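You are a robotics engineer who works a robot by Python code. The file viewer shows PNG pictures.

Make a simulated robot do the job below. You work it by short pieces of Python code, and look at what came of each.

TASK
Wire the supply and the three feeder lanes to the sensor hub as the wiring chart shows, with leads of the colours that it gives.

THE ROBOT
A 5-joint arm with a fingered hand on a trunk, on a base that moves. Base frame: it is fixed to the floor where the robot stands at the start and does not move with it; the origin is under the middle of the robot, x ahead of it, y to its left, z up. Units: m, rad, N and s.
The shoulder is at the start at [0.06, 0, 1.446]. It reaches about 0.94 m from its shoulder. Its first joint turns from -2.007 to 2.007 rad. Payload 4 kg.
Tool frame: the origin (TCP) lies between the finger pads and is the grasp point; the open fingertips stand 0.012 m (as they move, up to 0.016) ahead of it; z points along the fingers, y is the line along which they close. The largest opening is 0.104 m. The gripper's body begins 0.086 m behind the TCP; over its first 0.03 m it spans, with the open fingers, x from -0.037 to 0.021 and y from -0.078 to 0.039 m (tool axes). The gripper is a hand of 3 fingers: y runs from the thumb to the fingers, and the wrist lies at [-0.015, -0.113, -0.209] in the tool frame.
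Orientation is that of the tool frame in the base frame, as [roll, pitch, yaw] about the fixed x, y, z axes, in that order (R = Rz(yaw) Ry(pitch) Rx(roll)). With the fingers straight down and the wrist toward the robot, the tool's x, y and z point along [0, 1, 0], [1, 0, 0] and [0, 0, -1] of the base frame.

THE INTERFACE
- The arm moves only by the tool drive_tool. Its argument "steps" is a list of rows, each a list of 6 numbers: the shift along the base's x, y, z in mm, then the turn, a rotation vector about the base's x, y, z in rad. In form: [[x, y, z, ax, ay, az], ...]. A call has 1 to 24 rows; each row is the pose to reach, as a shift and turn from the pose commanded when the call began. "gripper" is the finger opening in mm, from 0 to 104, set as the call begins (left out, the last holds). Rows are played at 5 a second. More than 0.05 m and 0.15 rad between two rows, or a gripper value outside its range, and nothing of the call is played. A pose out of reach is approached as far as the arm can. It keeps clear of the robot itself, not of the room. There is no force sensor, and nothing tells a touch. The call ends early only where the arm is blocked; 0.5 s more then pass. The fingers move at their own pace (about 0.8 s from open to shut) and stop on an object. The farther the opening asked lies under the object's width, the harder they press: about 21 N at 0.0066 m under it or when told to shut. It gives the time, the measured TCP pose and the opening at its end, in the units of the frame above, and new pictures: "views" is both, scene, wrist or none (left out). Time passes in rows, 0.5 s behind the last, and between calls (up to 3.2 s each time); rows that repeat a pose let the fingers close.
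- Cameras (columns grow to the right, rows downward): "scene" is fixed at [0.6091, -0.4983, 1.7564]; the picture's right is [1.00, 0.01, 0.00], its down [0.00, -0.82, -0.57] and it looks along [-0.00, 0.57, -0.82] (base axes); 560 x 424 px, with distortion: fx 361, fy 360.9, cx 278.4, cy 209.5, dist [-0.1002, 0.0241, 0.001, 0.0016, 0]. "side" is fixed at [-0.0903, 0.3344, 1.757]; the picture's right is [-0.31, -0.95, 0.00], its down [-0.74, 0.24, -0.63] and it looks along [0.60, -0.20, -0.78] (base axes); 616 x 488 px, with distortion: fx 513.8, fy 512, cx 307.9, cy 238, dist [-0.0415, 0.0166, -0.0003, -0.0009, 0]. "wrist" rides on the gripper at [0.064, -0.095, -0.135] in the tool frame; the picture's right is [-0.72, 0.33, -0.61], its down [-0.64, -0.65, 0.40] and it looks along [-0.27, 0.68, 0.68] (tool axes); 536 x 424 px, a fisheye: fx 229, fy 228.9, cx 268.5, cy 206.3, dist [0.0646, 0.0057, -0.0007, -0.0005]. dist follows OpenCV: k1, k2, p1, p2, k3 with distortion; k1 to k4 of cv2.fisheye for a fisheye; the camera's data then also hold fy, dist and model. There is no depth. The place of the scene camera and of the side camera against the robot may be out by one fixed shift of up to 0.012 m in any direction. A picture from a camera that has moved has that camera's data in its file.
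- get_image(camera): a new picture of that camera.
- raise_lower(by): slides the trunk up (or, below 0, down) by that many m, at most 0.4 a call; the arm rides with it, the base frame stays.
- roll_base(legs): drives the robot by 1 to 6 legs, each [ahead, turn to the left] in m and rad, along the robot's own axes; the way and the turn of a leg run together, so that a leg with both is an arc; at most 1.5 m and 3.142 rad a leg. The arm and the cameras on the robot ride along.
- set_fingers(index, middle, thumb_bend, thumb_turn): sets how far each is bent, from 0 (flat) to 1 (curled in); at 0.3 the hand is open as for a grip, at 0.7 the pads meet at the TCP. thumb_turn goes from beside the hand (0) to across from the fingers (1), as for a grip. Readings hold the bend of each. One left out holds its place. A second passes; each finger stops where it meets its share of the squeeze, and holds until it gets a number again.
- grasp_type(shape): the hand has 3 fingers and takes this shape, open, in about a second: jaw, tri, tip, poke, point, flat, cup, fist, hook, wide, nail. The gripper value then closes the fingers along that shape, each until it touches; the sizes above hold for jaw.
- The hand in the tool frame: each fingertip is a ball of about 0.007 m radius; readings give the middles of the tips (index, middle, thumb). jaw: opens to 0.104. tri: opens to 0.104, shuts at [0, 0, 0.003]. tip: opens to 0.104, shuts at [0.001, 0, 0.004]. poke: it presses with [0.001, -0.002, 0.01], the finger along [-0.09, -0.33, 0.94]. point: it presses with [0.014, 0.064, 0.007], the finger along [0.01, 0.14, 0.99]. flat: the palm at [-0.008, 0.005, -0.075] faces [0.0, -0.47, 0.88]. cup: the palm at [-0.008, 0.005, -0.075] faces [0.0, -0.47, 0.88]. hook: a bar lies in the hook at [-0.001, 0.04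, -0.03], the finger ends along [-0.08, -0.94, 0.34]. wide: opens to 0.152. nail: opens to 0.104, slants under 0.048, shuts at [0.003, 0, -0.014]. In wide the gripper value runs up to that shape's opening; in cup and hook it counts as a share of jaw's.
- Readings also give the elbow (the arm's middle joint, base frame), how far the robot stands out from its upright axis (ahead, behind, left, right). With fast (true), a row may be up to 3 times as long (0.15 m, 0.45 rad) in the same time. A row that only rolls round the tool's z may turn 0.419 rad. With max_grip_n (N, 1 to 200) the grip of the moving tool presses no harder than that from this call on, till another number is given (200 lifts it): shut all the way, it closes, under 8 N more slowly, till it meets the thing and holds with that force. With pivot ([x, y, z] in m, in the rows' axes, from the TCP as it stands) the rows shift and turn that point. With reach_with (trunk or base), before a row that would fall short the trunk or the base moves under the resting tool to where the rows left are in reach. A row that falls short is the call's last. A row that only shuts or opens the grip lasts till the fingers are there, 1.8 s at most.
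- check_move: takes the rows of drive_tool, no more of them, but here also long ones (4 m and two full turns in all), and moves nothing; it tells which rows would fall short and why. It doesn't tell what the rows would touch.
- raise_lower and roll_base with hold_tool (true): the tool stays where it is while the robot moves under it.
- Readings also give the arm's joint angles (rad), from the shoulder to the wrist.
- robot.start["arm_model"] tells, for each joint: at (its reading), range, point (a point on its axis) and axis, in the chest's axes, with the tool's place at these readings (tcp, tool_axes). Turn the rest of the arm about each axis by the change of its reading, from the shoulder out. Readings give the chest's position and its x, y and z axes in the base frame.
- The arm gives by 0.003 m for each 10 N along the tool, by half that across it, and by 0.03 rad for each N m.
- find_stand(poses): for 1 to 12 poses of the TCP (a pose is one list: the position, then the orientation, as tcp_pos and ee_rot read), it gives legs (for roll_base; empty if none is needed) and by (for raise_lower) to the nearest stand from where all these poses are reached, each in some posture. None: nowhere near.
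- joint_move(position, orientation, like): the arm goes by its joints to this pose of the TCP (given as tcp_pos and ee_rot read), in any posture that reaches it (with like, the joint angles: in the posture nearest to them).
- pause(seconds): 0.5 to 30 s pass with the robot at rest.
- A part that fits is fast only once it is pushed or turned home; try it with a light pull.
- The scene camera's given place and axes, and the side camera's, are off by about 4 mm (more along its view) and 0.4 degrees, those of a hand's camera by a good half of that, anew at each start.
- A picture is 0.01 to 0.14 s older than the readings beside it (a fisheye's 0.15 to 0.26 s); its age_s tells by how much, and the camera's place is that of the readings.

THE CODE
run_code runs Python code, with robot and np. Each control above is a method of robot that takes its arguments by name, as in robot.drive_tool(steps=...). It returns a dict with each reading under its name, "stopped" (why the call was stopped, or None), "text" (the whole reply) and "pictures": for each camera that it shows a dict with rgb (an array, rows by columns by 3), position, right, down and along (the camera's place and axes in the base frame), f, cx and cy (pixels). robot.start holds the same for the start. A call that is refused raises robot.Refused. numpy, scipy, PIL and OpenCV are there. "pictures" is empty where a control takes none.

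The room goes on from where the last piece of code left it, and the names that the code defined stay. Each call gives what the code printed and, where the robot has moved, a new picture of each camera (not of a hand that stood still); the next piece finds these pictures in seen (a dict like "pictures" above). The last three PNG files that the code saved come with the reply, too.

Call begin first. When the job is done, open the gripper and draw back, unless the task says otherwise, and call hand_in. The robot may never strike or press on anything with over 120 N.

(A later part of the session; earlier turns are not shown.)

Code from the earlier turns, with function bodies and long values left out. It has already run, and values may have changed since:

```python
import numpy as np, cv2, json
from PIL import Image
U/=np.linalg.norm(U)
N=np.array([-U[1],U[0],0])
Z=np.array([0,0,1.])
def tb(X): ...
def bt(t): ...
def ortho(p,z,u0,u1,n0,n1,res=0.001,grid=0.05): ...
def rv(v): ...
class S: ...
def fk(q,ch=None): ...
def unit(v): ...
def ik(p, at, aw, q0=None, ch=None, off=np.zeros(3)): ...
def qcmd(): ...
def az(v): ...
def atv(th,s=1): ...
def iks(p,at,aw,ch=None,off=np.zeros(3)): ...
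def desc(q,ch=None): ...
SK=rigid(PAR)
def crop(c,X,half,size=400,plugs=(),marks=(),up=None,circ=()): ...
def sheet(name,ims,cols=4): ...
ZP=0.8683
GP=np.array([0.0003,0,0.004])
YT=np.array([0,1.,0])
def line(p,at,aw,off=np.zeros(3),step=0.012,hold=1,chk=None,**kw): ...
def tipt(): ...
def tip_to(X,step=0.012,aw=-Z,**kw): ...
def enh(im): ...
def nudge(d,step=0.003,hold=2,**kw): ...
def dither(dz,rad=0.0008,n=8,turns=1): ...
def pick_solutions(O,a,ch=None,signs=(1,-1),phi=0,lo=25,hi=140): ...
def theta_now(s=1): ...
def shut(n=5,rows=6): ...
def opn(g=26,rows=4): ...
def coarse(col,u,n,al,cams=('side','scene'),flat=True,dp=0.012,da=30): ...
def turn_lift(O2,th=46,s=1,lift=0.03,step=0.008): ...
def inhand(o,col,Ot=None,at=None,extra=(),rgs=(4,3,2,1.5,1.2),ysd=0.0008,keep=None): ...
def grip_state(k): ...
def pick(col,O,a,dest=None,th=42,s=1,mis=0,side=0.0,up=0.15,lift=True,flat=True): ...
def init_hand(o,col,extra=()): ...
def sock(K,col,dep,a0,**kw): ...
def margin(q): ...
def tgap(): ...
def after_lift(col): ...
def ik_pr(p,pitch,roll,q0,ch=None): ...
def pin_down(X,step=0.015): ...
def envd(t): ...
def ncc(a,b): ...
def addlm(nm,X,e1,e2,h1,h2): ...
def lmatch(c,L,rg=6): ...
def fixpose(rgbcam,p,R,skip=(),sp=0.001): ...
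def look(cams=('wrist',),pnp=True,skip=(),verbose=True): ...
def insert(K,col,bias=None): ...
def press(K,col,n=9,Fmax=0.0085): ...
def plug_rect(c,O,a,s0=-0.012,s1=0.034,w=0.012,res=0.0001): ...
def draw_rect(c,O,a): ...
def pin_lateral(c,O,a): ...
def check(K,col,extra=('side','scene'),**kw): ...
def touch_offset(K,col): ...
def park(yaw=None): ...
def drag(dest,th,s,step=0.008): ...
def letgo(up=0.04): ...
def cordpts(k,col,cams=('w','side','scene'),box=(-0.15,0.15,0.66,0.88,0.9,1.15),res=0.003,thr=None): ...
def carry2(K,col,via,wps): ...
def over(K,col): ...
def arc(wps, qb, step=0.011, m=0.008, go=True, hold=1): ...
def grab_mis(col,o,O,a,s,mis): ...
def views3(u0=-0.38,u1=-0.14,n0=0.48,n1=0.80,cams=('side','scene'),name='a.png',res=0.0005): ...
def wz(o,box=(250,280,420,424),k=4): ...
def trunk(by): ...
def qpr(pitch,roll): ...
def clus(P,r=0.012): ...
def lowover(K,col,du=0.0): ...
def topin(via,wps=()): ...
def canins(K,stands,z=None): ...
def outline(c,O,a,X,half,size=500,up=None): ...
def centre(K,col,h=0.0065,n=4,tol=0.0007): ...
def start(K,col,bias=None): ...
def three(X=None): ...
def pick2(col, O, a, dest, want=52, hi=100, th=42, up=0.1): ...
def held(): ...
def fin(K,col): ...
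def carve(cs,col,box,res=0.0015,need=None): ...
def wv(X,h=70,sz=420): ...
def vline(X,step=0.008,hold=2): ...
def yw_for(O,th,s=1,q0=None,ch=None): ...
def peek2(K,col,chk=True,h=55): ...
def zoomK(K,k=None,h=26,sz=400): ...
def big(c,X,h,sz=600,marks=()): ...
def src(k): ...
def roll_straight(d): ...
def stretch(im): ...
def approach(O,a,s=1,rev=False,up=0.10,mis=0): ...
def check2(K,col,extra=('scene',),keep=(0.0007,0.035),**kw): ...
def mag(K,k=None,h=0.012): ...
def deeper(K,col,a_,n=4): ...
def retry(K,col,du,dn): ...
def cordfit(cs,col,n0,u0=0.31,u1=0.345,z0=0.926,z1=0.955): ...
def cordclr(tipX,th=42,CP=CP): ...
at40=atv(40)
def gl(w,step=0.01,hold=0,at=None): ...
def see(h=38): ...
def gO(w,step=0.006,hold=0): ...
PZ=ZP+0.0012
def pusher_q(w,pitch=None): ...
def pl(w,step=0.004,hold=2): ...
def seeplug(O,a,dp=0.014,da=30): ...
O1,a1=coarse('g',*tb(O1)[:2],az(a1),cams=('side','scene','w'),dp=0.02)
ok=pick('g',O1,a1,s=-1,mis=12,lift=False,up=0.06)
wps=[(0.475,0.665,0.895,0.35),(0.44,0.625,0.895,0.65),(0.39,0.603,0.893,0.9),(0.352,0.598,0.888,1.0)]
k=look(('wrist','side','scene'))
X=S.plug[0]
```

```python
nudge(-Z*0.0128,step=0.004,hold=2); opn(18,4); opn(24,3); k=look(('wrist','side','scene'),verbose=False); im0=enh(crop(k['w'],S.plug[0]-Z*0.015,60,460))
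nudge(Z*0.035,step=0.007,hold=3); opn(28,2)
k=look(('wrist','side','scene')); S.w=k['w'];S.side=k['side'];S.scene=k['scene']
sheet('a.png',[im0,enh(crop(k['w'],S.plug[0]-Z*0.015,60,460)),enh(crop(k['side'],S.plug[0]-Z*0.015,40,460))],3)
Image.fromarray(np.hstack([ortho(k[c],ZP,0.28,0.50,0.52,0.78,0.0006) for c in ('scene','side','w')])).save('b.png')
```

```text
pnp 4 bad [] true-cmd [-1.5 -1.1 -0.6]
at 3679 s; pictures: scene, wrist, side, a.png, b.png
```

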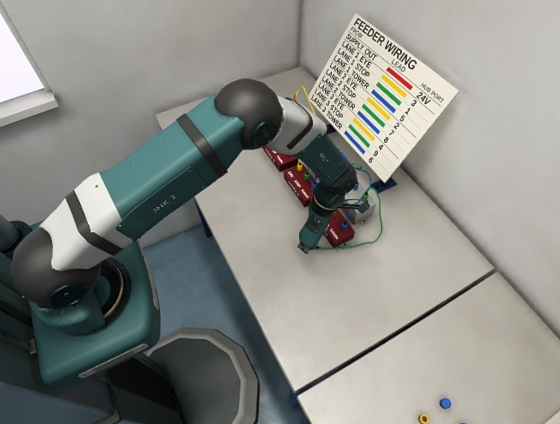

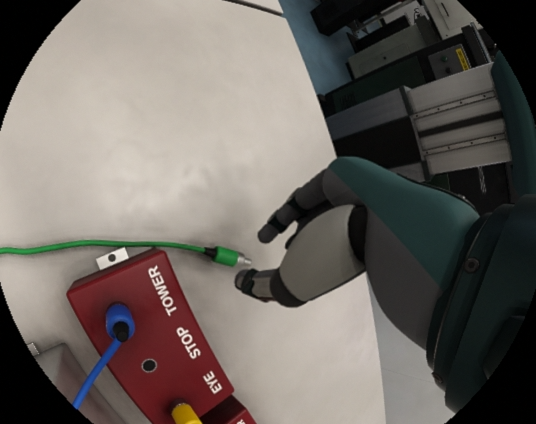

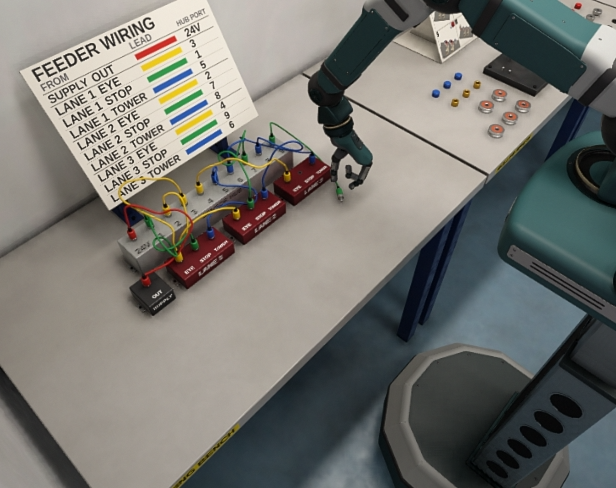

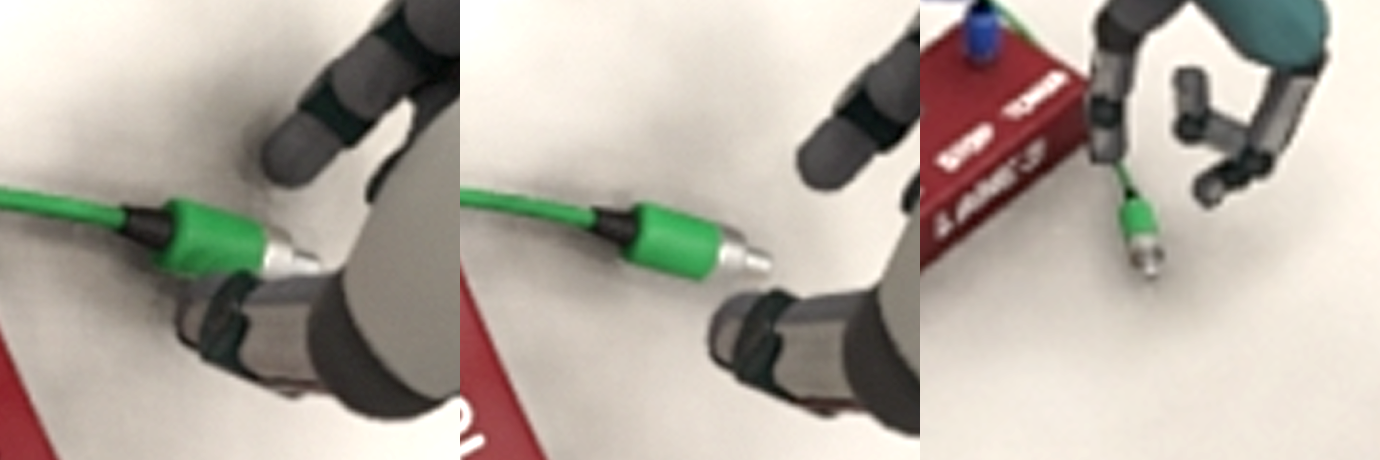

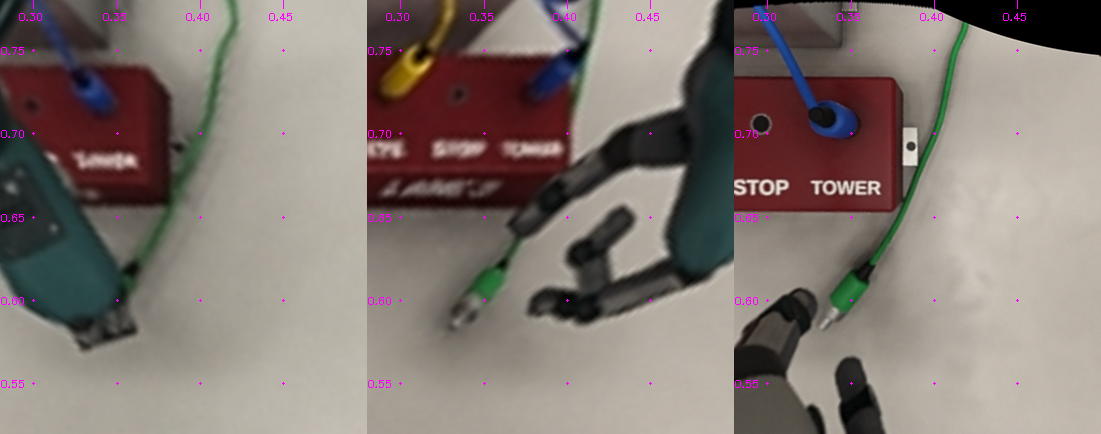

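```python
arc([(0.40,0.585,0.96,0.1),(0.43,0.58,0.97,0.6),(0.40,0.575,0.955,1.0)],qpr(2.42,-0.5),step=0.02,m=0.02,hold=2)
k=look(('wrist','side','scene')); S.w=k['w'];S.side=k['side'];S.scene=k['scene']
O1,a1=coarse('g',0.351,0.605,233,cams=('side','scene','w'))
for m in (0,-6,-12,-18):
    for s,th,q,yw in pick_solutions(O1,rv(Z*np.radians(m))@a1,signs=(1,),lo=36,hi=144): print(m,s,round(th),desc(q),round(margin(q),2))
```

```text
arc 44 (0.0538, 'lanes', 3) margin 0.31
pnp 11 bad [] true-cmd [-0.7 -0.   1.3]
coarse [0.3493 0.6066 0.8677] az 230 a_z -0.01 score 26.7 {'rms': 0.26, 'n': [74, 66, 73], 'sd': array([0.14, 0.08, 0.17])}
0 1 131 q=[-0.16  1.23  2.05 -1.07 -0.97] psi=99 zaz=50 yaz=140 clr=(0.0134, 'table', 2) 0.52
-6 1 123 q=[-0.15  1.18  2.04 -0.91 -0.82] psi=98 zaz=44 yaz=134 clr=(0.0153, 'table', 2) 0.53
-12 1 116 q=[-0.14  1.15  2.02 -0.8  -0.69] psi=98 zaz=38 yaz=128 clr=(0.0166, 'table', 2) 0.55
-18 1 111 q=[-0.13  1.13  2.   -0.72 -0.56] psi=97 zaz=32 yaz=122 clr=(0.0174, 'table', 2) 0.56
at 3689 s; pictures: scene, wrist, side
```

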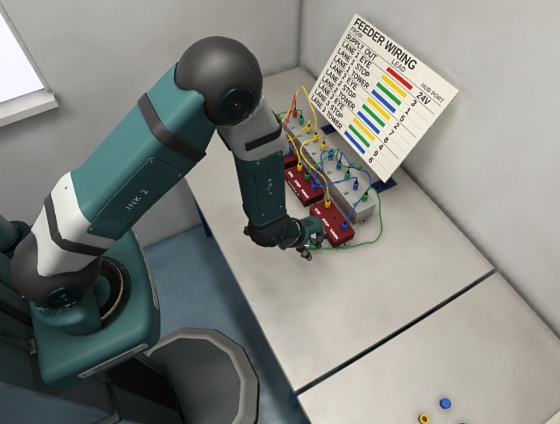

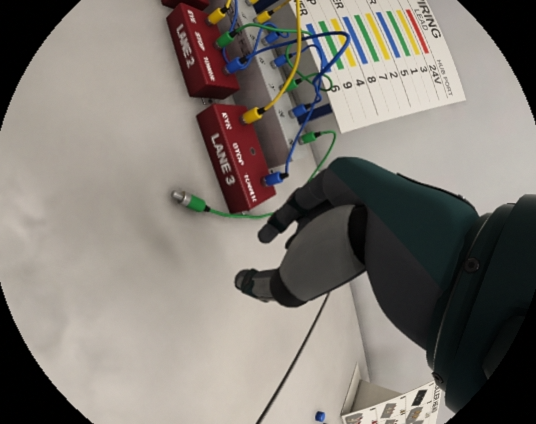

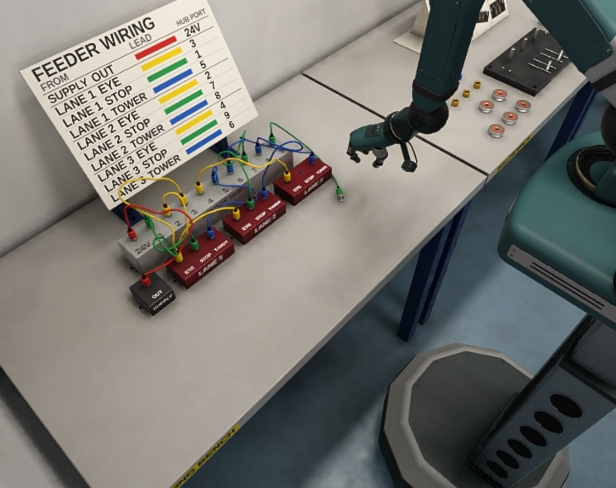

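```python
ok=pick('g',O1,a1,mis=-6,lift=False,up=0.06); print(ok,tgap(),theta_now(1)); im=S.ims[:]
assert ok
drag((0.385,0.61),95,1); turn_lift(bt([0.415,0.618,0]),40,1,lift=0.025); held(); S.ims=[]; after_lift('g'); print(tgap(),S.r['fingertips'])
k=look(('wrist','side','scene'),verbose=False); X=S.plug[0]; print(np.round(np.array(grip_state(k))*1000,1))
sheet('a.png',[stretch(crop(k[c],X,h,460,[S.plug] if c!='w' else [])) for c,h in (('w',36),('scene',16),('side',22))],3); sheet('b.png',im,3)
```

```text
sol 123 q=[-0.15  1.18  2.04 -0.91 -0.82] psi=98 zaz=44 yaz=134 clr=(0.0153, 'table', 2)
pnp 7 bad [] true-cmd [-1.5  1.2  0.2]
plug [0.3493 0.6064 0.8683] az 230.6 a_z -0.002 score 12.0 {'rms': 0.19, 'n': [62], 'sd': array([0.19, 0.09, 0.1 ])}
shut gap 0.0082
True 0.01 123.79659232036386
lifted gap 0.0077 theta 40
pnp 8 bad [] true-cmd [-1.4  1.3  0.4]
inhand O [-0.2 -1.8  2.7] th 35.2 ay -1.1 tip [15.6 -2.3 25.1] fwd -0.0 gap 0.0077 {'rms': 0.33, 'n': [49, 65, 55], 'sd': array([0.25, 0.13, 0.3 ])}
0.0101 [[0.0006, 0.0119, 0.0042], [-0.0076, -0.0024, -0.0541], [0.0004, -0.0127, 0.0032]]
[-1.2 -0. ]
at 3715 s; pictures: scene, wrist, side, a.png, b.png
```

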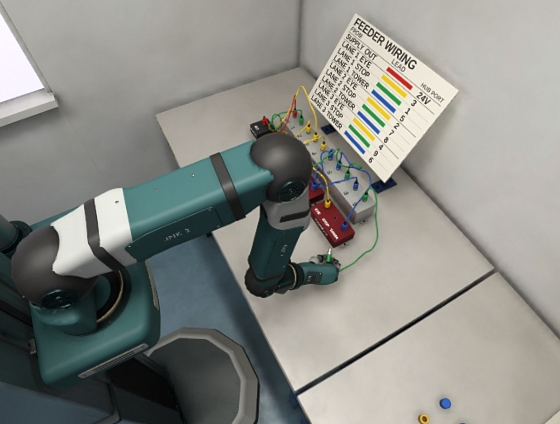

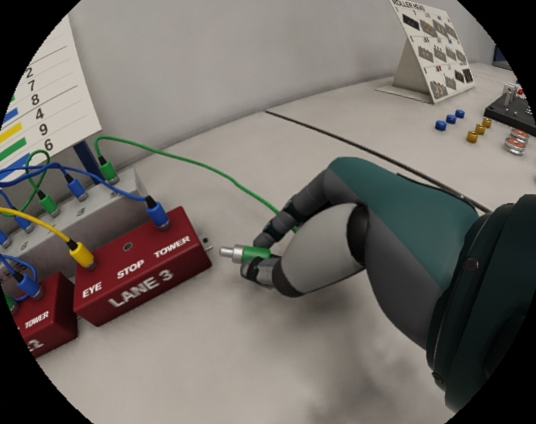

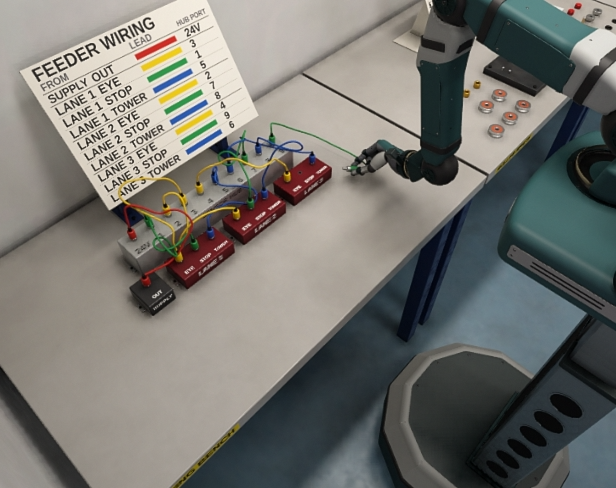

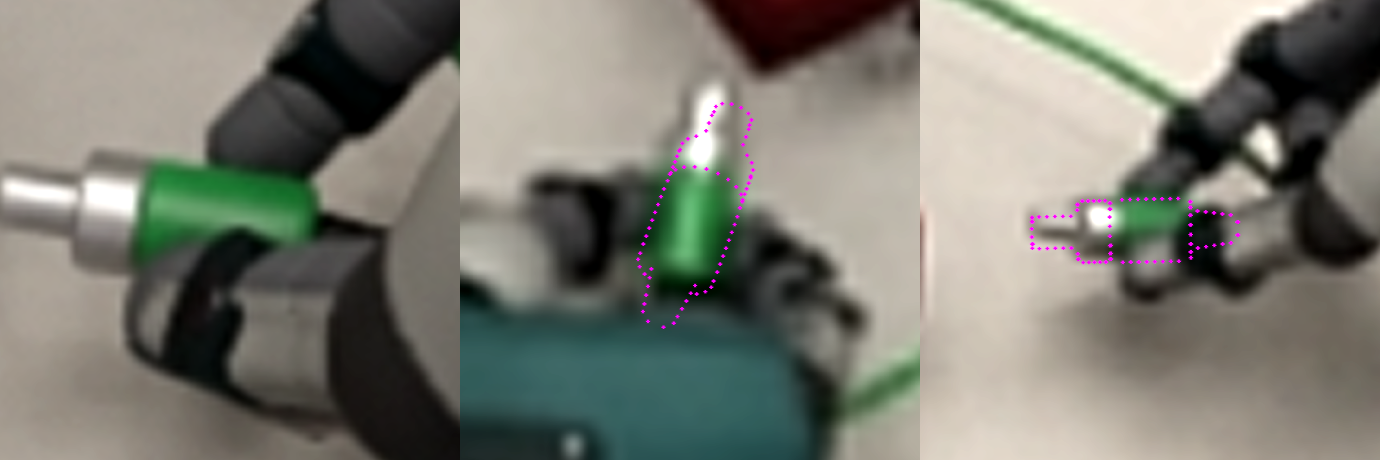

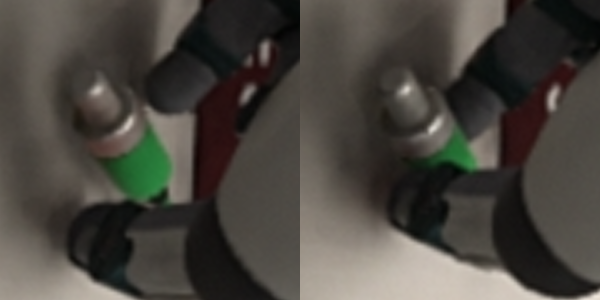

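```python
K='3S'; S.K=K; shut(9,3); held(); yw=unit(S.Rc[:,1]*[1,1,0])
line(bt([0.425,0.64,0.925]),YT,yw,GP,0.01,hold=0); held()
S.at=atv(37); pin_down(bt([0.415,0.64,0.915]),step=0.011); print(tgap(),S.r['finger_gap'])
k=see()
sheet('b.png',[enh(crop(k[c],bt([0.38,0.71,0.95]),h,560,up=Z)) for c,h in (('scene',66),('side',80),('w',150))],3)
```

```text
shut gap 0.0103
q=[-0.02  0.99  2.1  -0.82 -0.9 ] psi=91 zaz=40 yaz=130 clr=(0.0463, 'plugs', 2)
0.0101 0.0096
pnp 9 bad ['t7'] true-cmd [-1.   1.3 -0.3]
inhand O [ 0.6 -2.2  3.1] th 54.0 ay -8.2 tip [22.5 -6.1 19. ] fwd -0.7 gap 0.0096 {'rms': 0.26, 'n': [48, 48, 27], 'sd': array([0.27, 0.13, 0.19])}
  al,fw [-0.2 -0.7] axis [-0.137 -0.29  -0.947] tip [0.4102 0.6328 0.9154]
at 3723 s; pictures: scene, wrist, side, a.png, b.png
```

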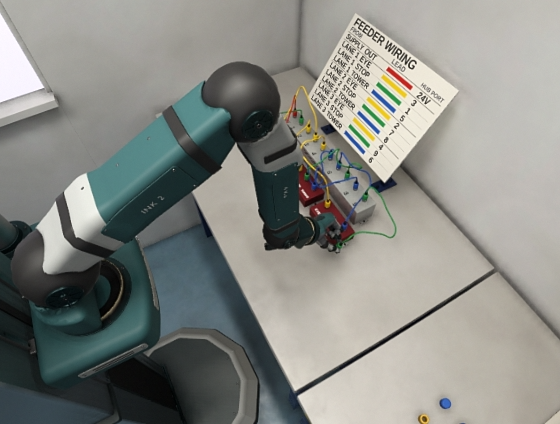

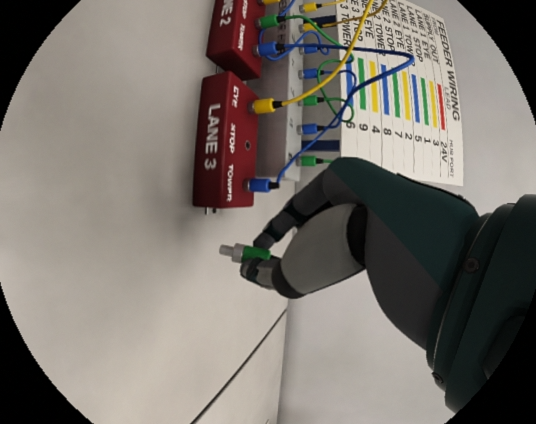

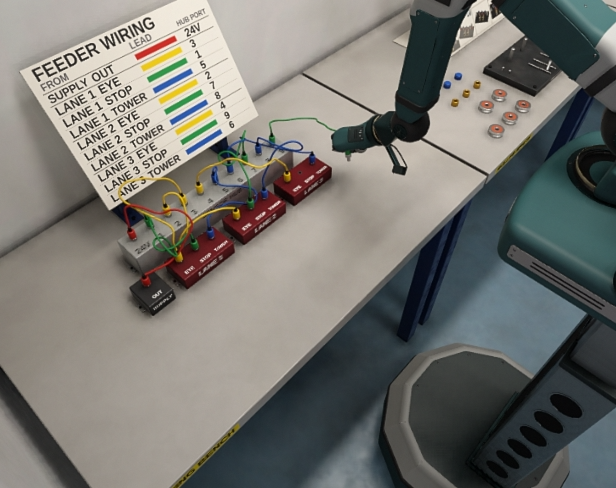

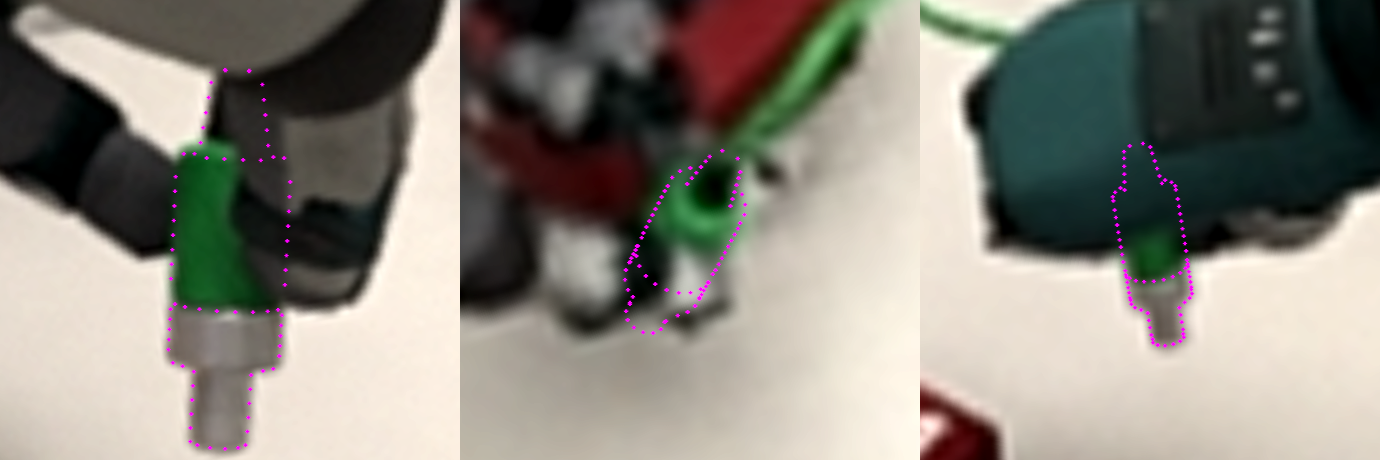

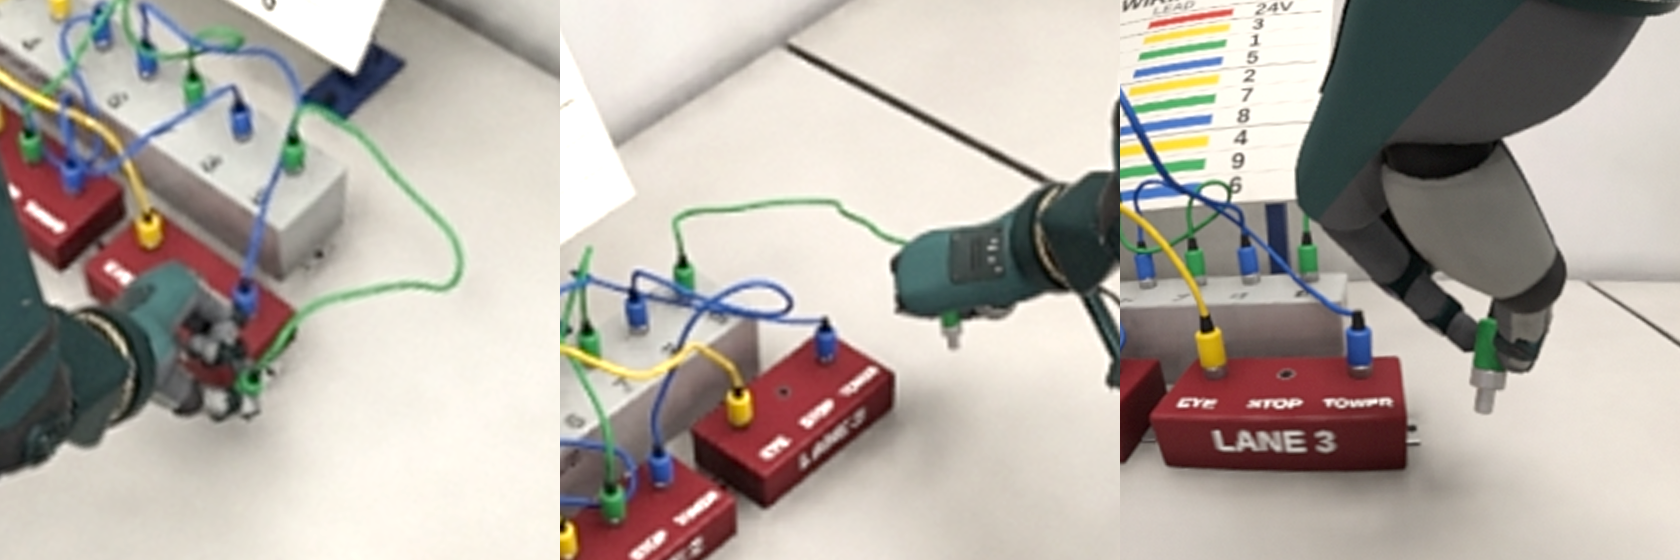

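```python
Image.fromarray(np.hstack([ortho(k[c],0.8976,0.30,0.42,0.64,0.76,0.0003) for c in ('w','side')])).save('b.png')
O_=S.plug[0]; offO=O_-(S.pc+S.Rc@GP); print(np.round(tb(offO)*1000,1))
for w in [(0.396,0.674,0.918),(0.389,0.670,0.918),(0.382,0.666,0.918)]:
    q,e=ik(bt(np.array(w)-tb(offO)),at40,-Z,qcmd(),None,GP); print(w,desc(q))
```

```text
[-0.2 -0.9  0.3]
(0.396, 0.674, 0.918) q=[-0.05  1.09  1.96 -0.82 -0.95] psi=93 zaz=43 yaz=133 clr=(0.0028, 'plugs', 2)
(0.389, 0.67, 0.918) q=[-0.07  1.09  1.97 -0.83 -0.95] psi=94 zaz=44 yaz=134 clr=(0.0045, 'plugs', 2)
(0.382, 0.666, 0.918) q=[-0.08  1.09  1.98 -0.84 -0.95] psi=94 zaz=45 yaz=135 clr=(0.009, 'plugs', 2)
at 3723 s; pictures: b.png
```

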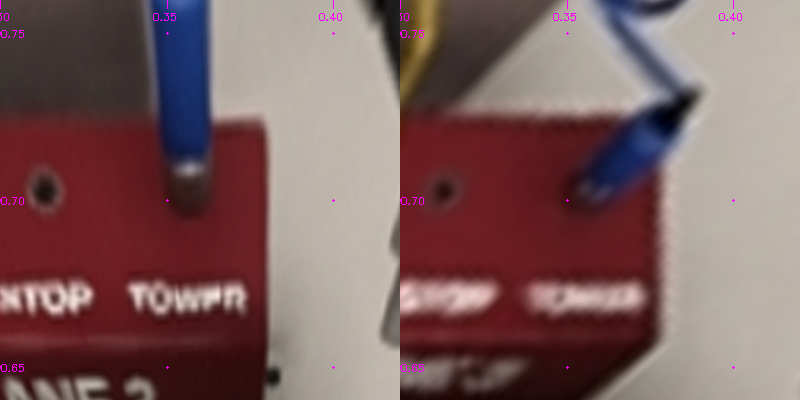

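```python
gO((0.402,0.664,0.935),0.008); gO((0.397,0.673,0.918),0.005,hold=1)
gO((0.3835,0.6705,0.918),0.002,hold=2); k=see(); ims=[stretch(crop(k[c],bt([0.383,0.668,0.905]),h,420,up=Z)) for c,h in (('w',40),('scene',18))]
th=np.degrees(np.arctan2(S.at[0],S.at[2]))
if th>41:
    d=min(0.0055,(th-38)/3.1*0.001); gO((0.3835-d,0.6705-d*0.4,0.918),0.002,hold=2); k=see()
ims+=[stretch(crop(k[c],bt([0.383,0.668,0.905]),h,420,up=Z)) for c,h in (('w',40),('scene',18))]; sheet('b.png',ims,4); print(tgap())
```

```text
pnp 8 bad [] true-cmd [-0.6  2.2  0.3]
inhand O [-0.4 -2.3  3.4] th 49.5 ay -11.7 tip [20.  -7.8 20.8] fwd 0.2 gap 0.0095 {'rms': 0.32, 'n': [46, 38, 31], 'sd': array([0.28, 0.16, 0.2 ])}
  al,fw [-0.2  0.2] axis [ 0.024 -0.258 -0.966] tip [0.3854 0.665  0.8925]
pnp 10 bad ['t7'] true-cmd [-0.8  1.2  0.1]
inhand O [-0.8 -2.2  3.9] th 42.2 ay -15.2 tip [16.9 -9.4 23.5] fwd 0.9 gap 0.0074 {'rms': 0.31, 'n': [47, 30, 37], 'sd': array([0.25, 0.16, 0.17])}
  al,fw [-0.   0.9] axis [ 0.158 -0.21  -0.965] tip [0.3856 0.6645 0.8922]
0.0105
at 3730 s; pictures: scene, wrist, side, a.png, b.png
```

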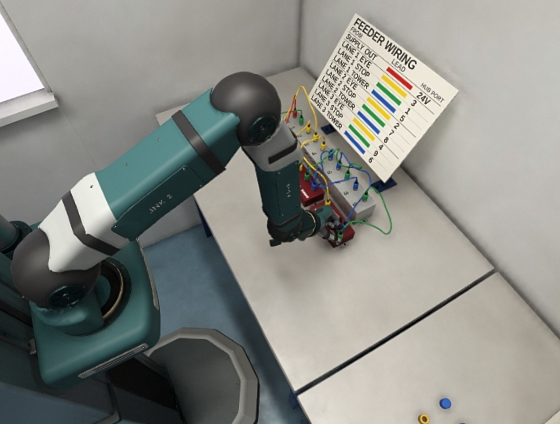

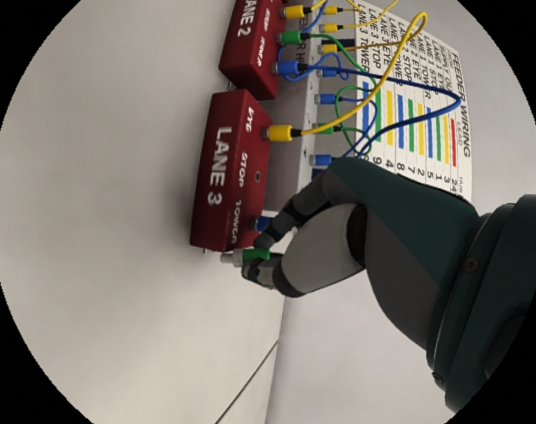

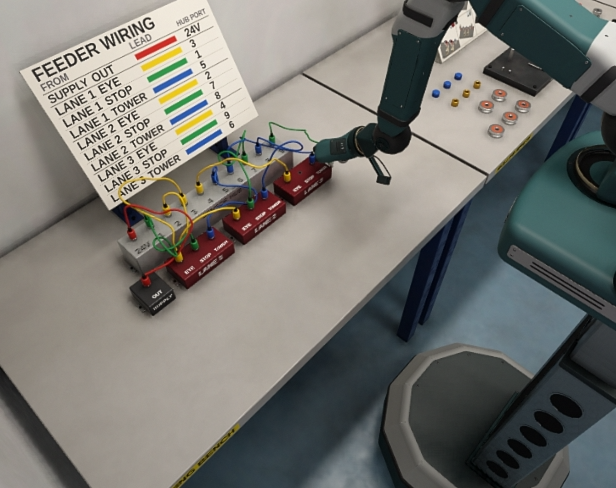

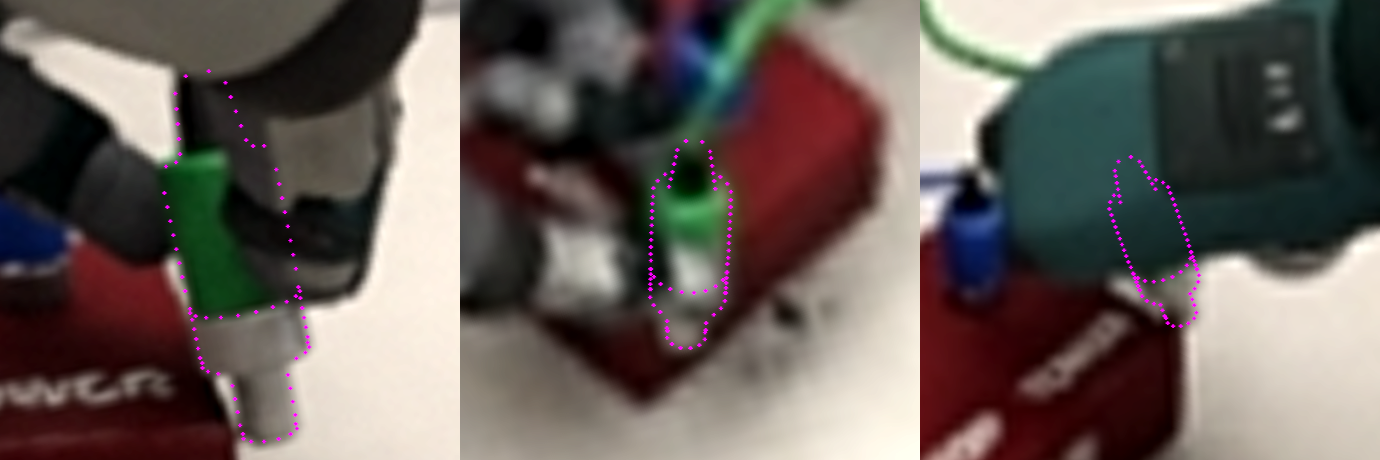

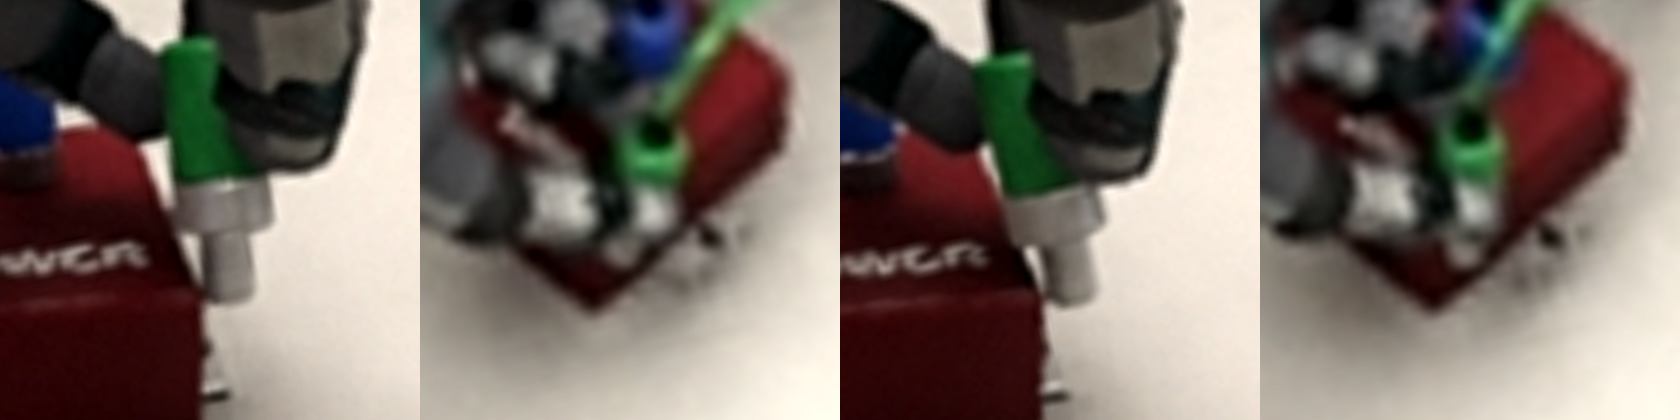

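```python
t=tb(S.pc+S.Rc@GP); gl(t+[0.0008,-0.0025,0],0.002,hold=1); shut(13,4); held()
gl(t+[0.008,0.0,0.003],0.003); gl(t+[0.006,-0.012,0.018],0.007); gl((0.35,0.645,0.937),0.009); gl((0.318,0.652,0.936),0.009,hold=2)
k=see(); print(tgap())
for q in iks(SK[K]-Z*0.004,S.at,-Z,None,tipt()):
    if q[3]<0.5: print(desc(q))
sheet('b.png',[enh(crop(k[c],bt([0.35,0.72,0.95]),h,560,up=Z)) for c,h in (('scene',60),('side',70),('w',130))],3)
```

```text
shut gap 0.0096
pnp 10 bad [] true-cmd [-0.7  0.4 -0.9]
inhand O [-1.1 -0.4  5.2] th 28.2 ay 1.4 tip [11.9  0.3 29.4] fwd 1.9 gap 0.0086 {'rms': 0.32, 'n': [40, 19, 41], 'sd': array([0.27, 0.17, 0.21])}
  al,fw [0.6 1.9] axis [ 0.107  0.174 -0.979] tip [0.3216 0.6584 0.9082]
0.008499999999999999
q=[-0.18  1.06  1.79 -0.48 -0.75] psi=100 zaz=41 yaz=133 clr=(0.0067, 'plugs', 2)
at 3737 s; pictures: scene, wrist, side, a.png, b.png
```

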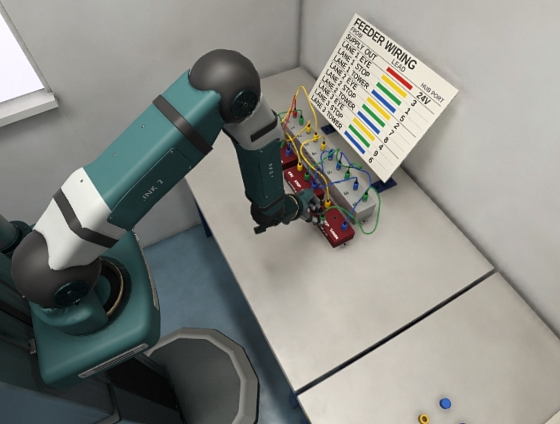

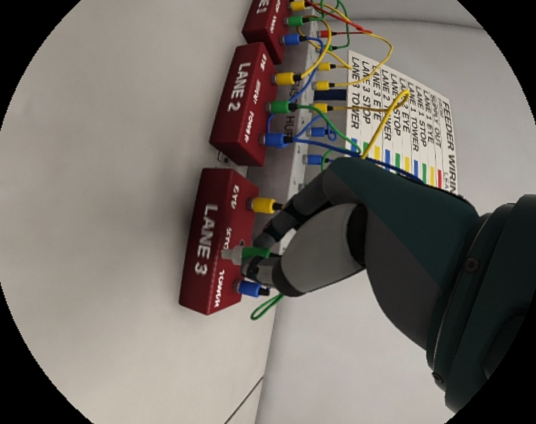

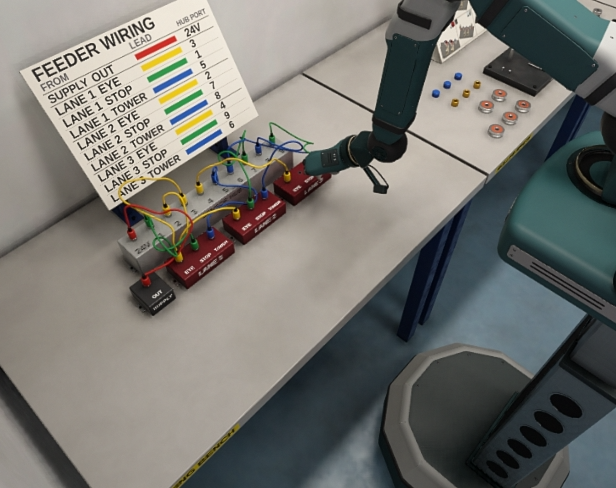

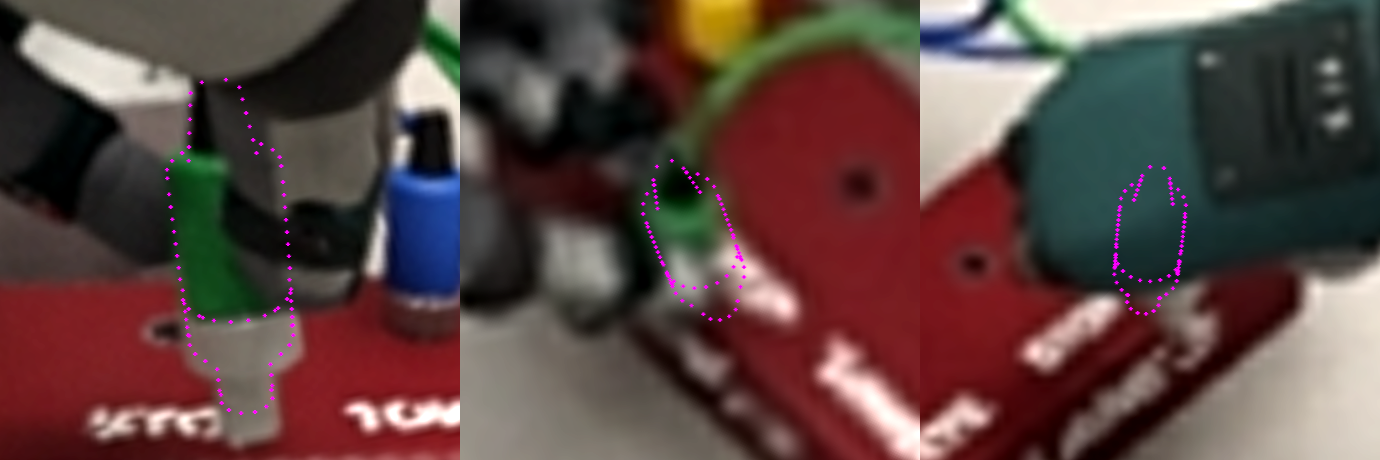

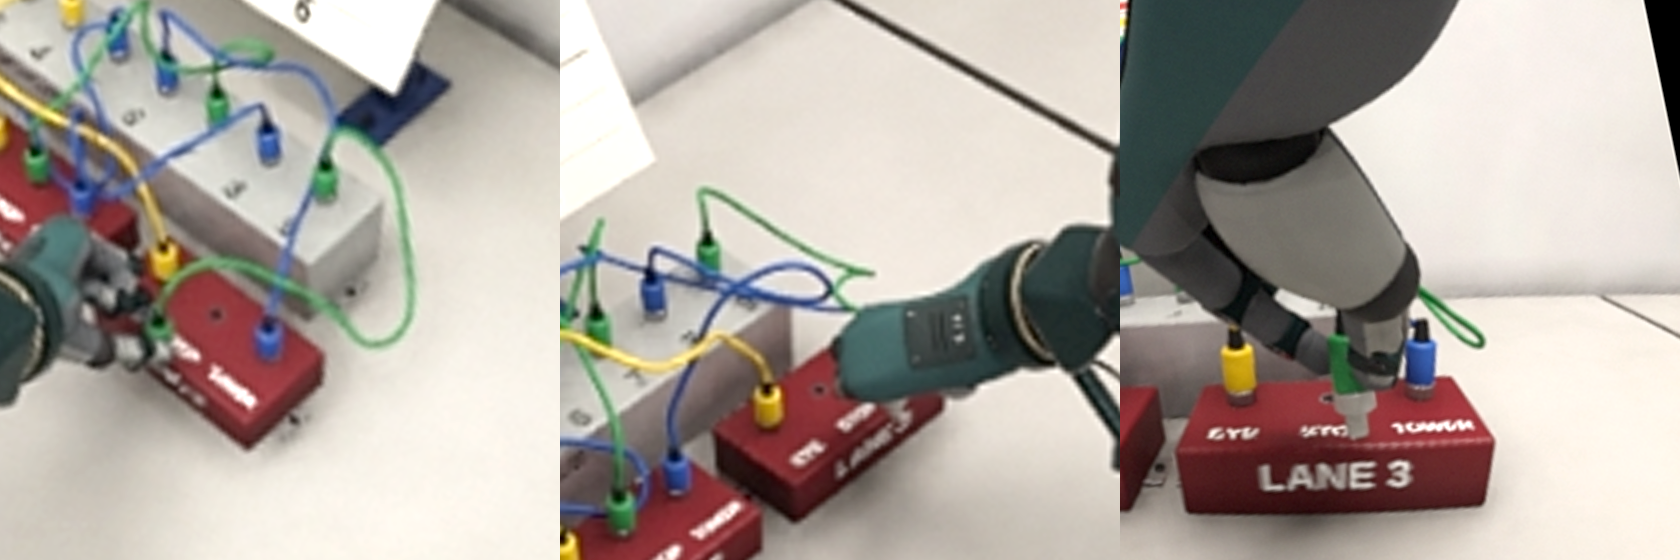

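```python
def setgrip(O,th,ay): S.Ot=np.array(O)/1000; S.at=unit([np.sin(np.radians(th)),np.tan(np.radians(ay)),np.cos(np.radians(th))])
for th in (42,47,52):
    setgrip([-0.5,-2.5,3.7],th,-11); inhand(k,'g',extra=('scene',),keep=(0.002,0.15),rgs=(3,2,1.5,1.2))
X=S.plug[0]; sheet('a.png',[stretch(crop(k[c],X,h_,460,[S.plug],up=Z)) for c,h_ in (('w',42),('scene',16),('side',22))],3); print(np.round(np.array(grip_state(k))*1000,1))
for q in iks(SK[K]-Z*0.004,S.at,-Z,None,tipt()):
    if q[3]<0.5: print(desc(q))
```

```text
inhand O [-0.1 -1.7  3.8] th 42.7 ay -8.4 tip [18.3 -5.7 23.7] fwd 0.3 gap 0.0086 {'rms': 0.3, 'n': [49, 31], 'sd': array([0.29, 0.19, 0.19])}
inhand O [-0.1 -1.6  3.8] th 43.0 ay -8.6 tip [18.4 -5.7 23.6] fwd 0.3 gap 0.0086 {'rms': 0.3, 'n': [49, 31], 'sd': array([0.29, 0.19, 0.19])}
inhand O [-0.1 -1.6  3.8] th 43.1 ay -8.6 tip [18.4 -5.8 23.6] fwd 0.3 gap 0.0086 {'rms': 0.3, 'n': [49, 31], 'sd': array([0.28, 0.19, 0.18])}
[-0.1  0.3]
q=[-0.19  1.16  1.87 -0.96 -0.88] psi=101 zaz=58 yaz=139 clr=(0.0033, 'plugs', 2)
at 3737 s; pictures: a.png
```

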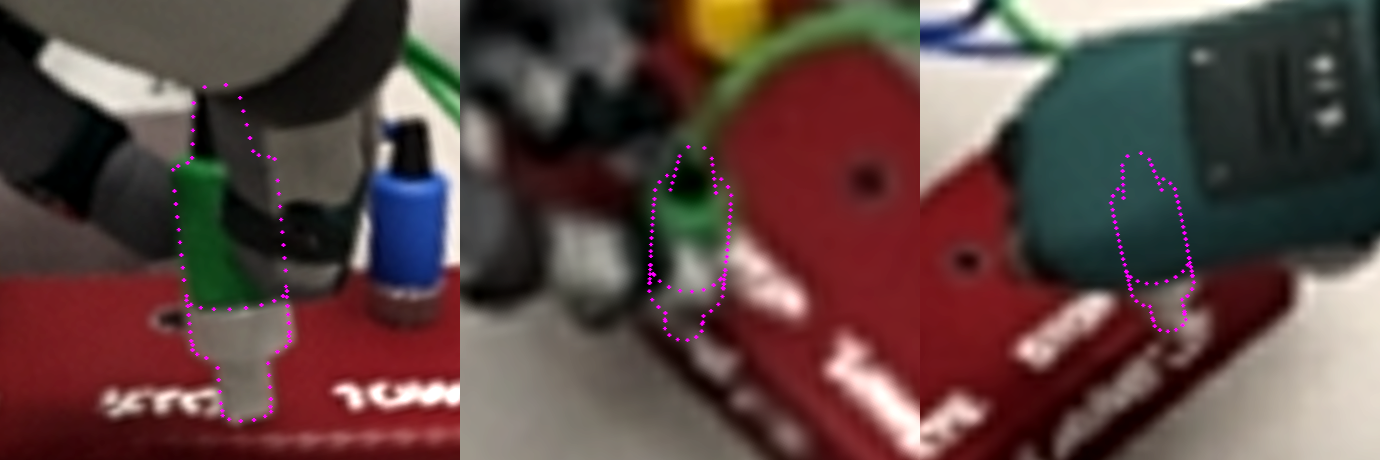

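```python
tip_to(SK[K]+Z*0.009-N*0.045+U*0.003,0.006,chk=0.003,hold=0); tip_to(SK[K]+Z*0.0055+U*0.001-N*0.001,0.006,chk=0.002,hold=3); held()
k=check2(K,'g',keep=(0.001,0.05),rgs=(4,3,2,1.5,1.2)); sheet('a.png',mag(K,k,0.011),4); print(tgap(),np.round(np.array(grip_state(k))*1000,1))
```

```text
pnp 10 bad ['t7'] true-cmd [-1.9  1.6  1.4]
inhand O [-0.5 -1.7  3.7] th 41.0 ay -7.2 tip [17.3 -5.1 24.3] fwd 0.7 gap 0.0065 {'rms': 0.27, 'n': [30, 29], 'sd': array([0.27, 0.17, 0.15])}
  tip-socket [-0.5  2.1  7.2] axis [ 0.004  0.047 -0.999]
0.007400000000000002 [-0.5  0.7]
at 3741 s; pictures: scene, wrist, side, a.png
```

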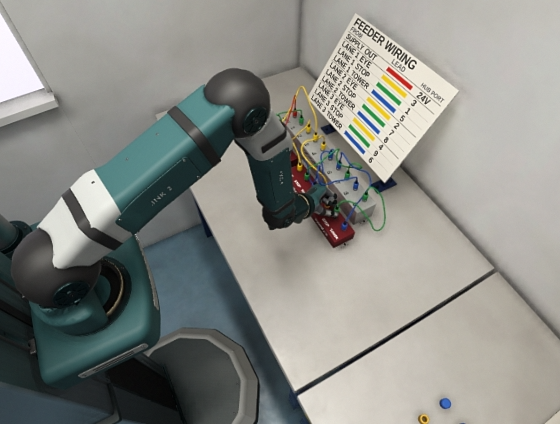

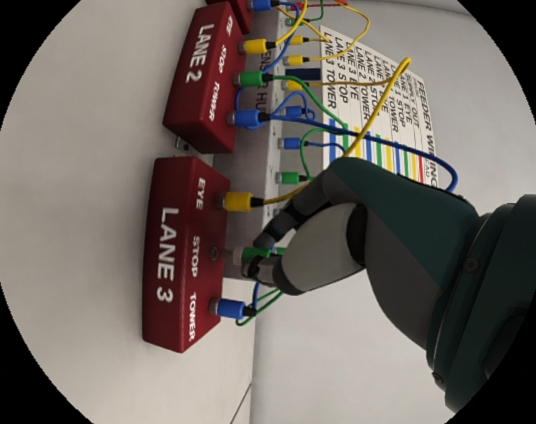

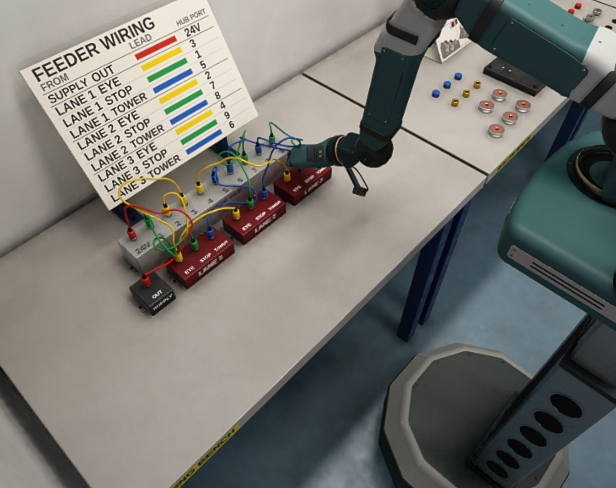

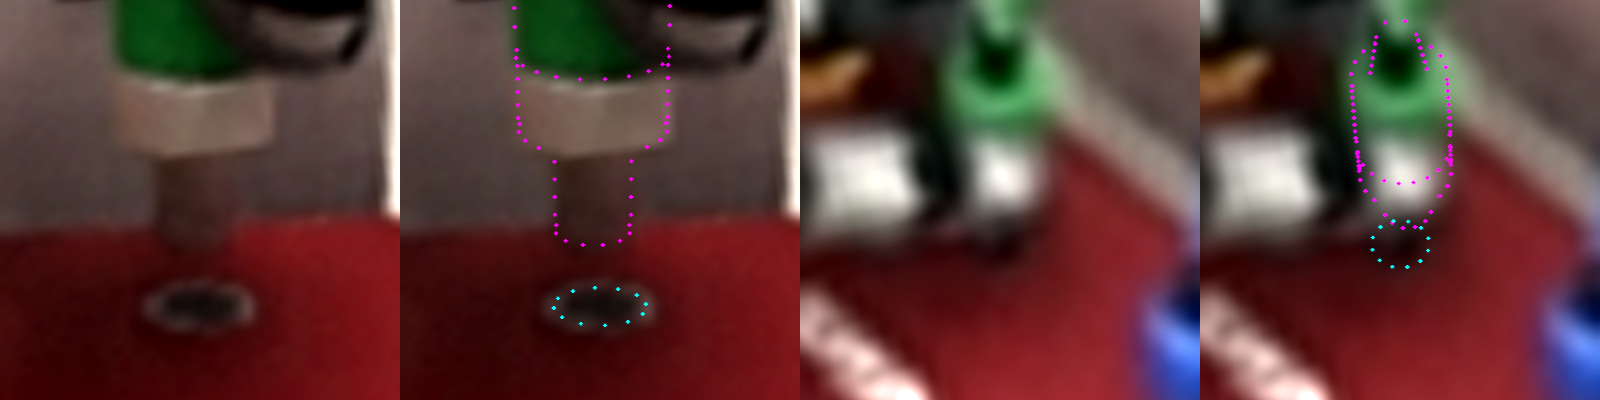

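```python
nudge(U*0.0007-N*0.0018-Z*0.004,hold=3); k=check2(K,'g',keep=(0.001,0.05),rgs=(3,2,1.5,1.2)); sheet('a.png',mag(K,k,0.011),4); print(tgap(),np.round(np.array(grip_state(k))*1000,1))
```

```text
pnp 11 bad ['t7'] true-cmd [-1.9  1.4  0.4]
inhand O [-0.6 -1.6  3.5] th 40.5 ay -6.8 tip [17.  -4.8 24.2] fwd 0.6 gap 0.0065 {'rms': 0.25, 'n': [33, 31], 'sd': array([0.26, 0.17, 0.16])}
  tip-socket [0.1 0.3 2.5] axis [ 0.006  0.058 -0.998]
0.007400000000000002 [-0.7  0.6]
at 3743 s; pictures: scene, wrist, side, a.png
```

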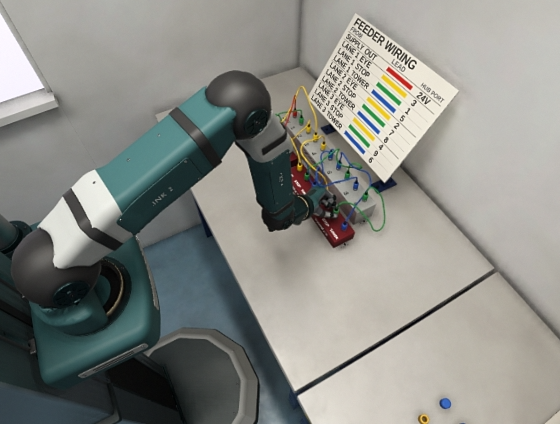

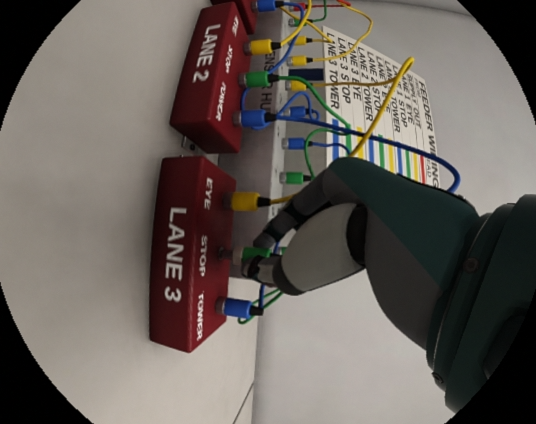

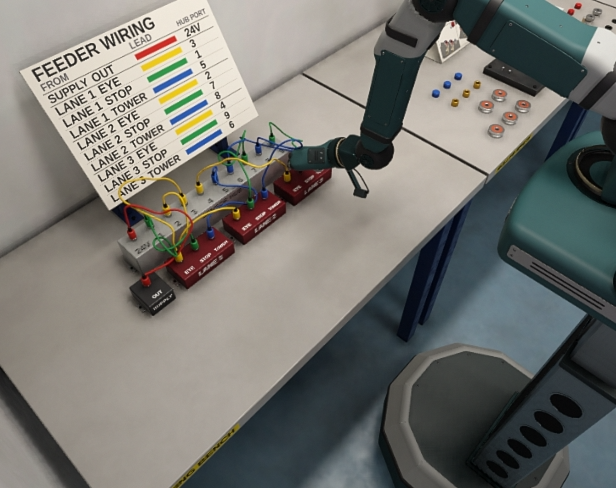

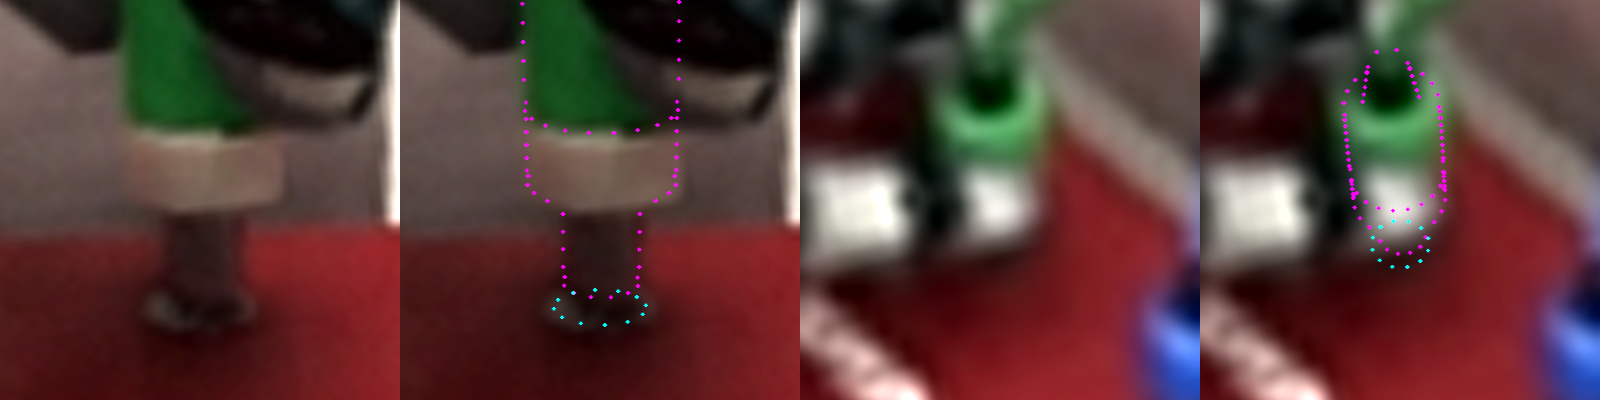

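```python
nudge(-U*0.0002-Z*0.0013,hold=1); S.loaded=True; S.e0=S.e.copy()
dither(0.0014,0.001); dither(0.0016,0.0009); S.ims=[]; a_,al,fw=sock(K,'g',0.0015,-Z); sheet('b.png',mag(K,S.k,0.011),4); print(tgap())
```

```text
dep -0.8 lean -2,-4 give 1.7 pnp 9 al -2.0 fw -0.3 gap 7
0.006900000000000002
at 3748 s; pictures: scene, wrist, side, b.png
```

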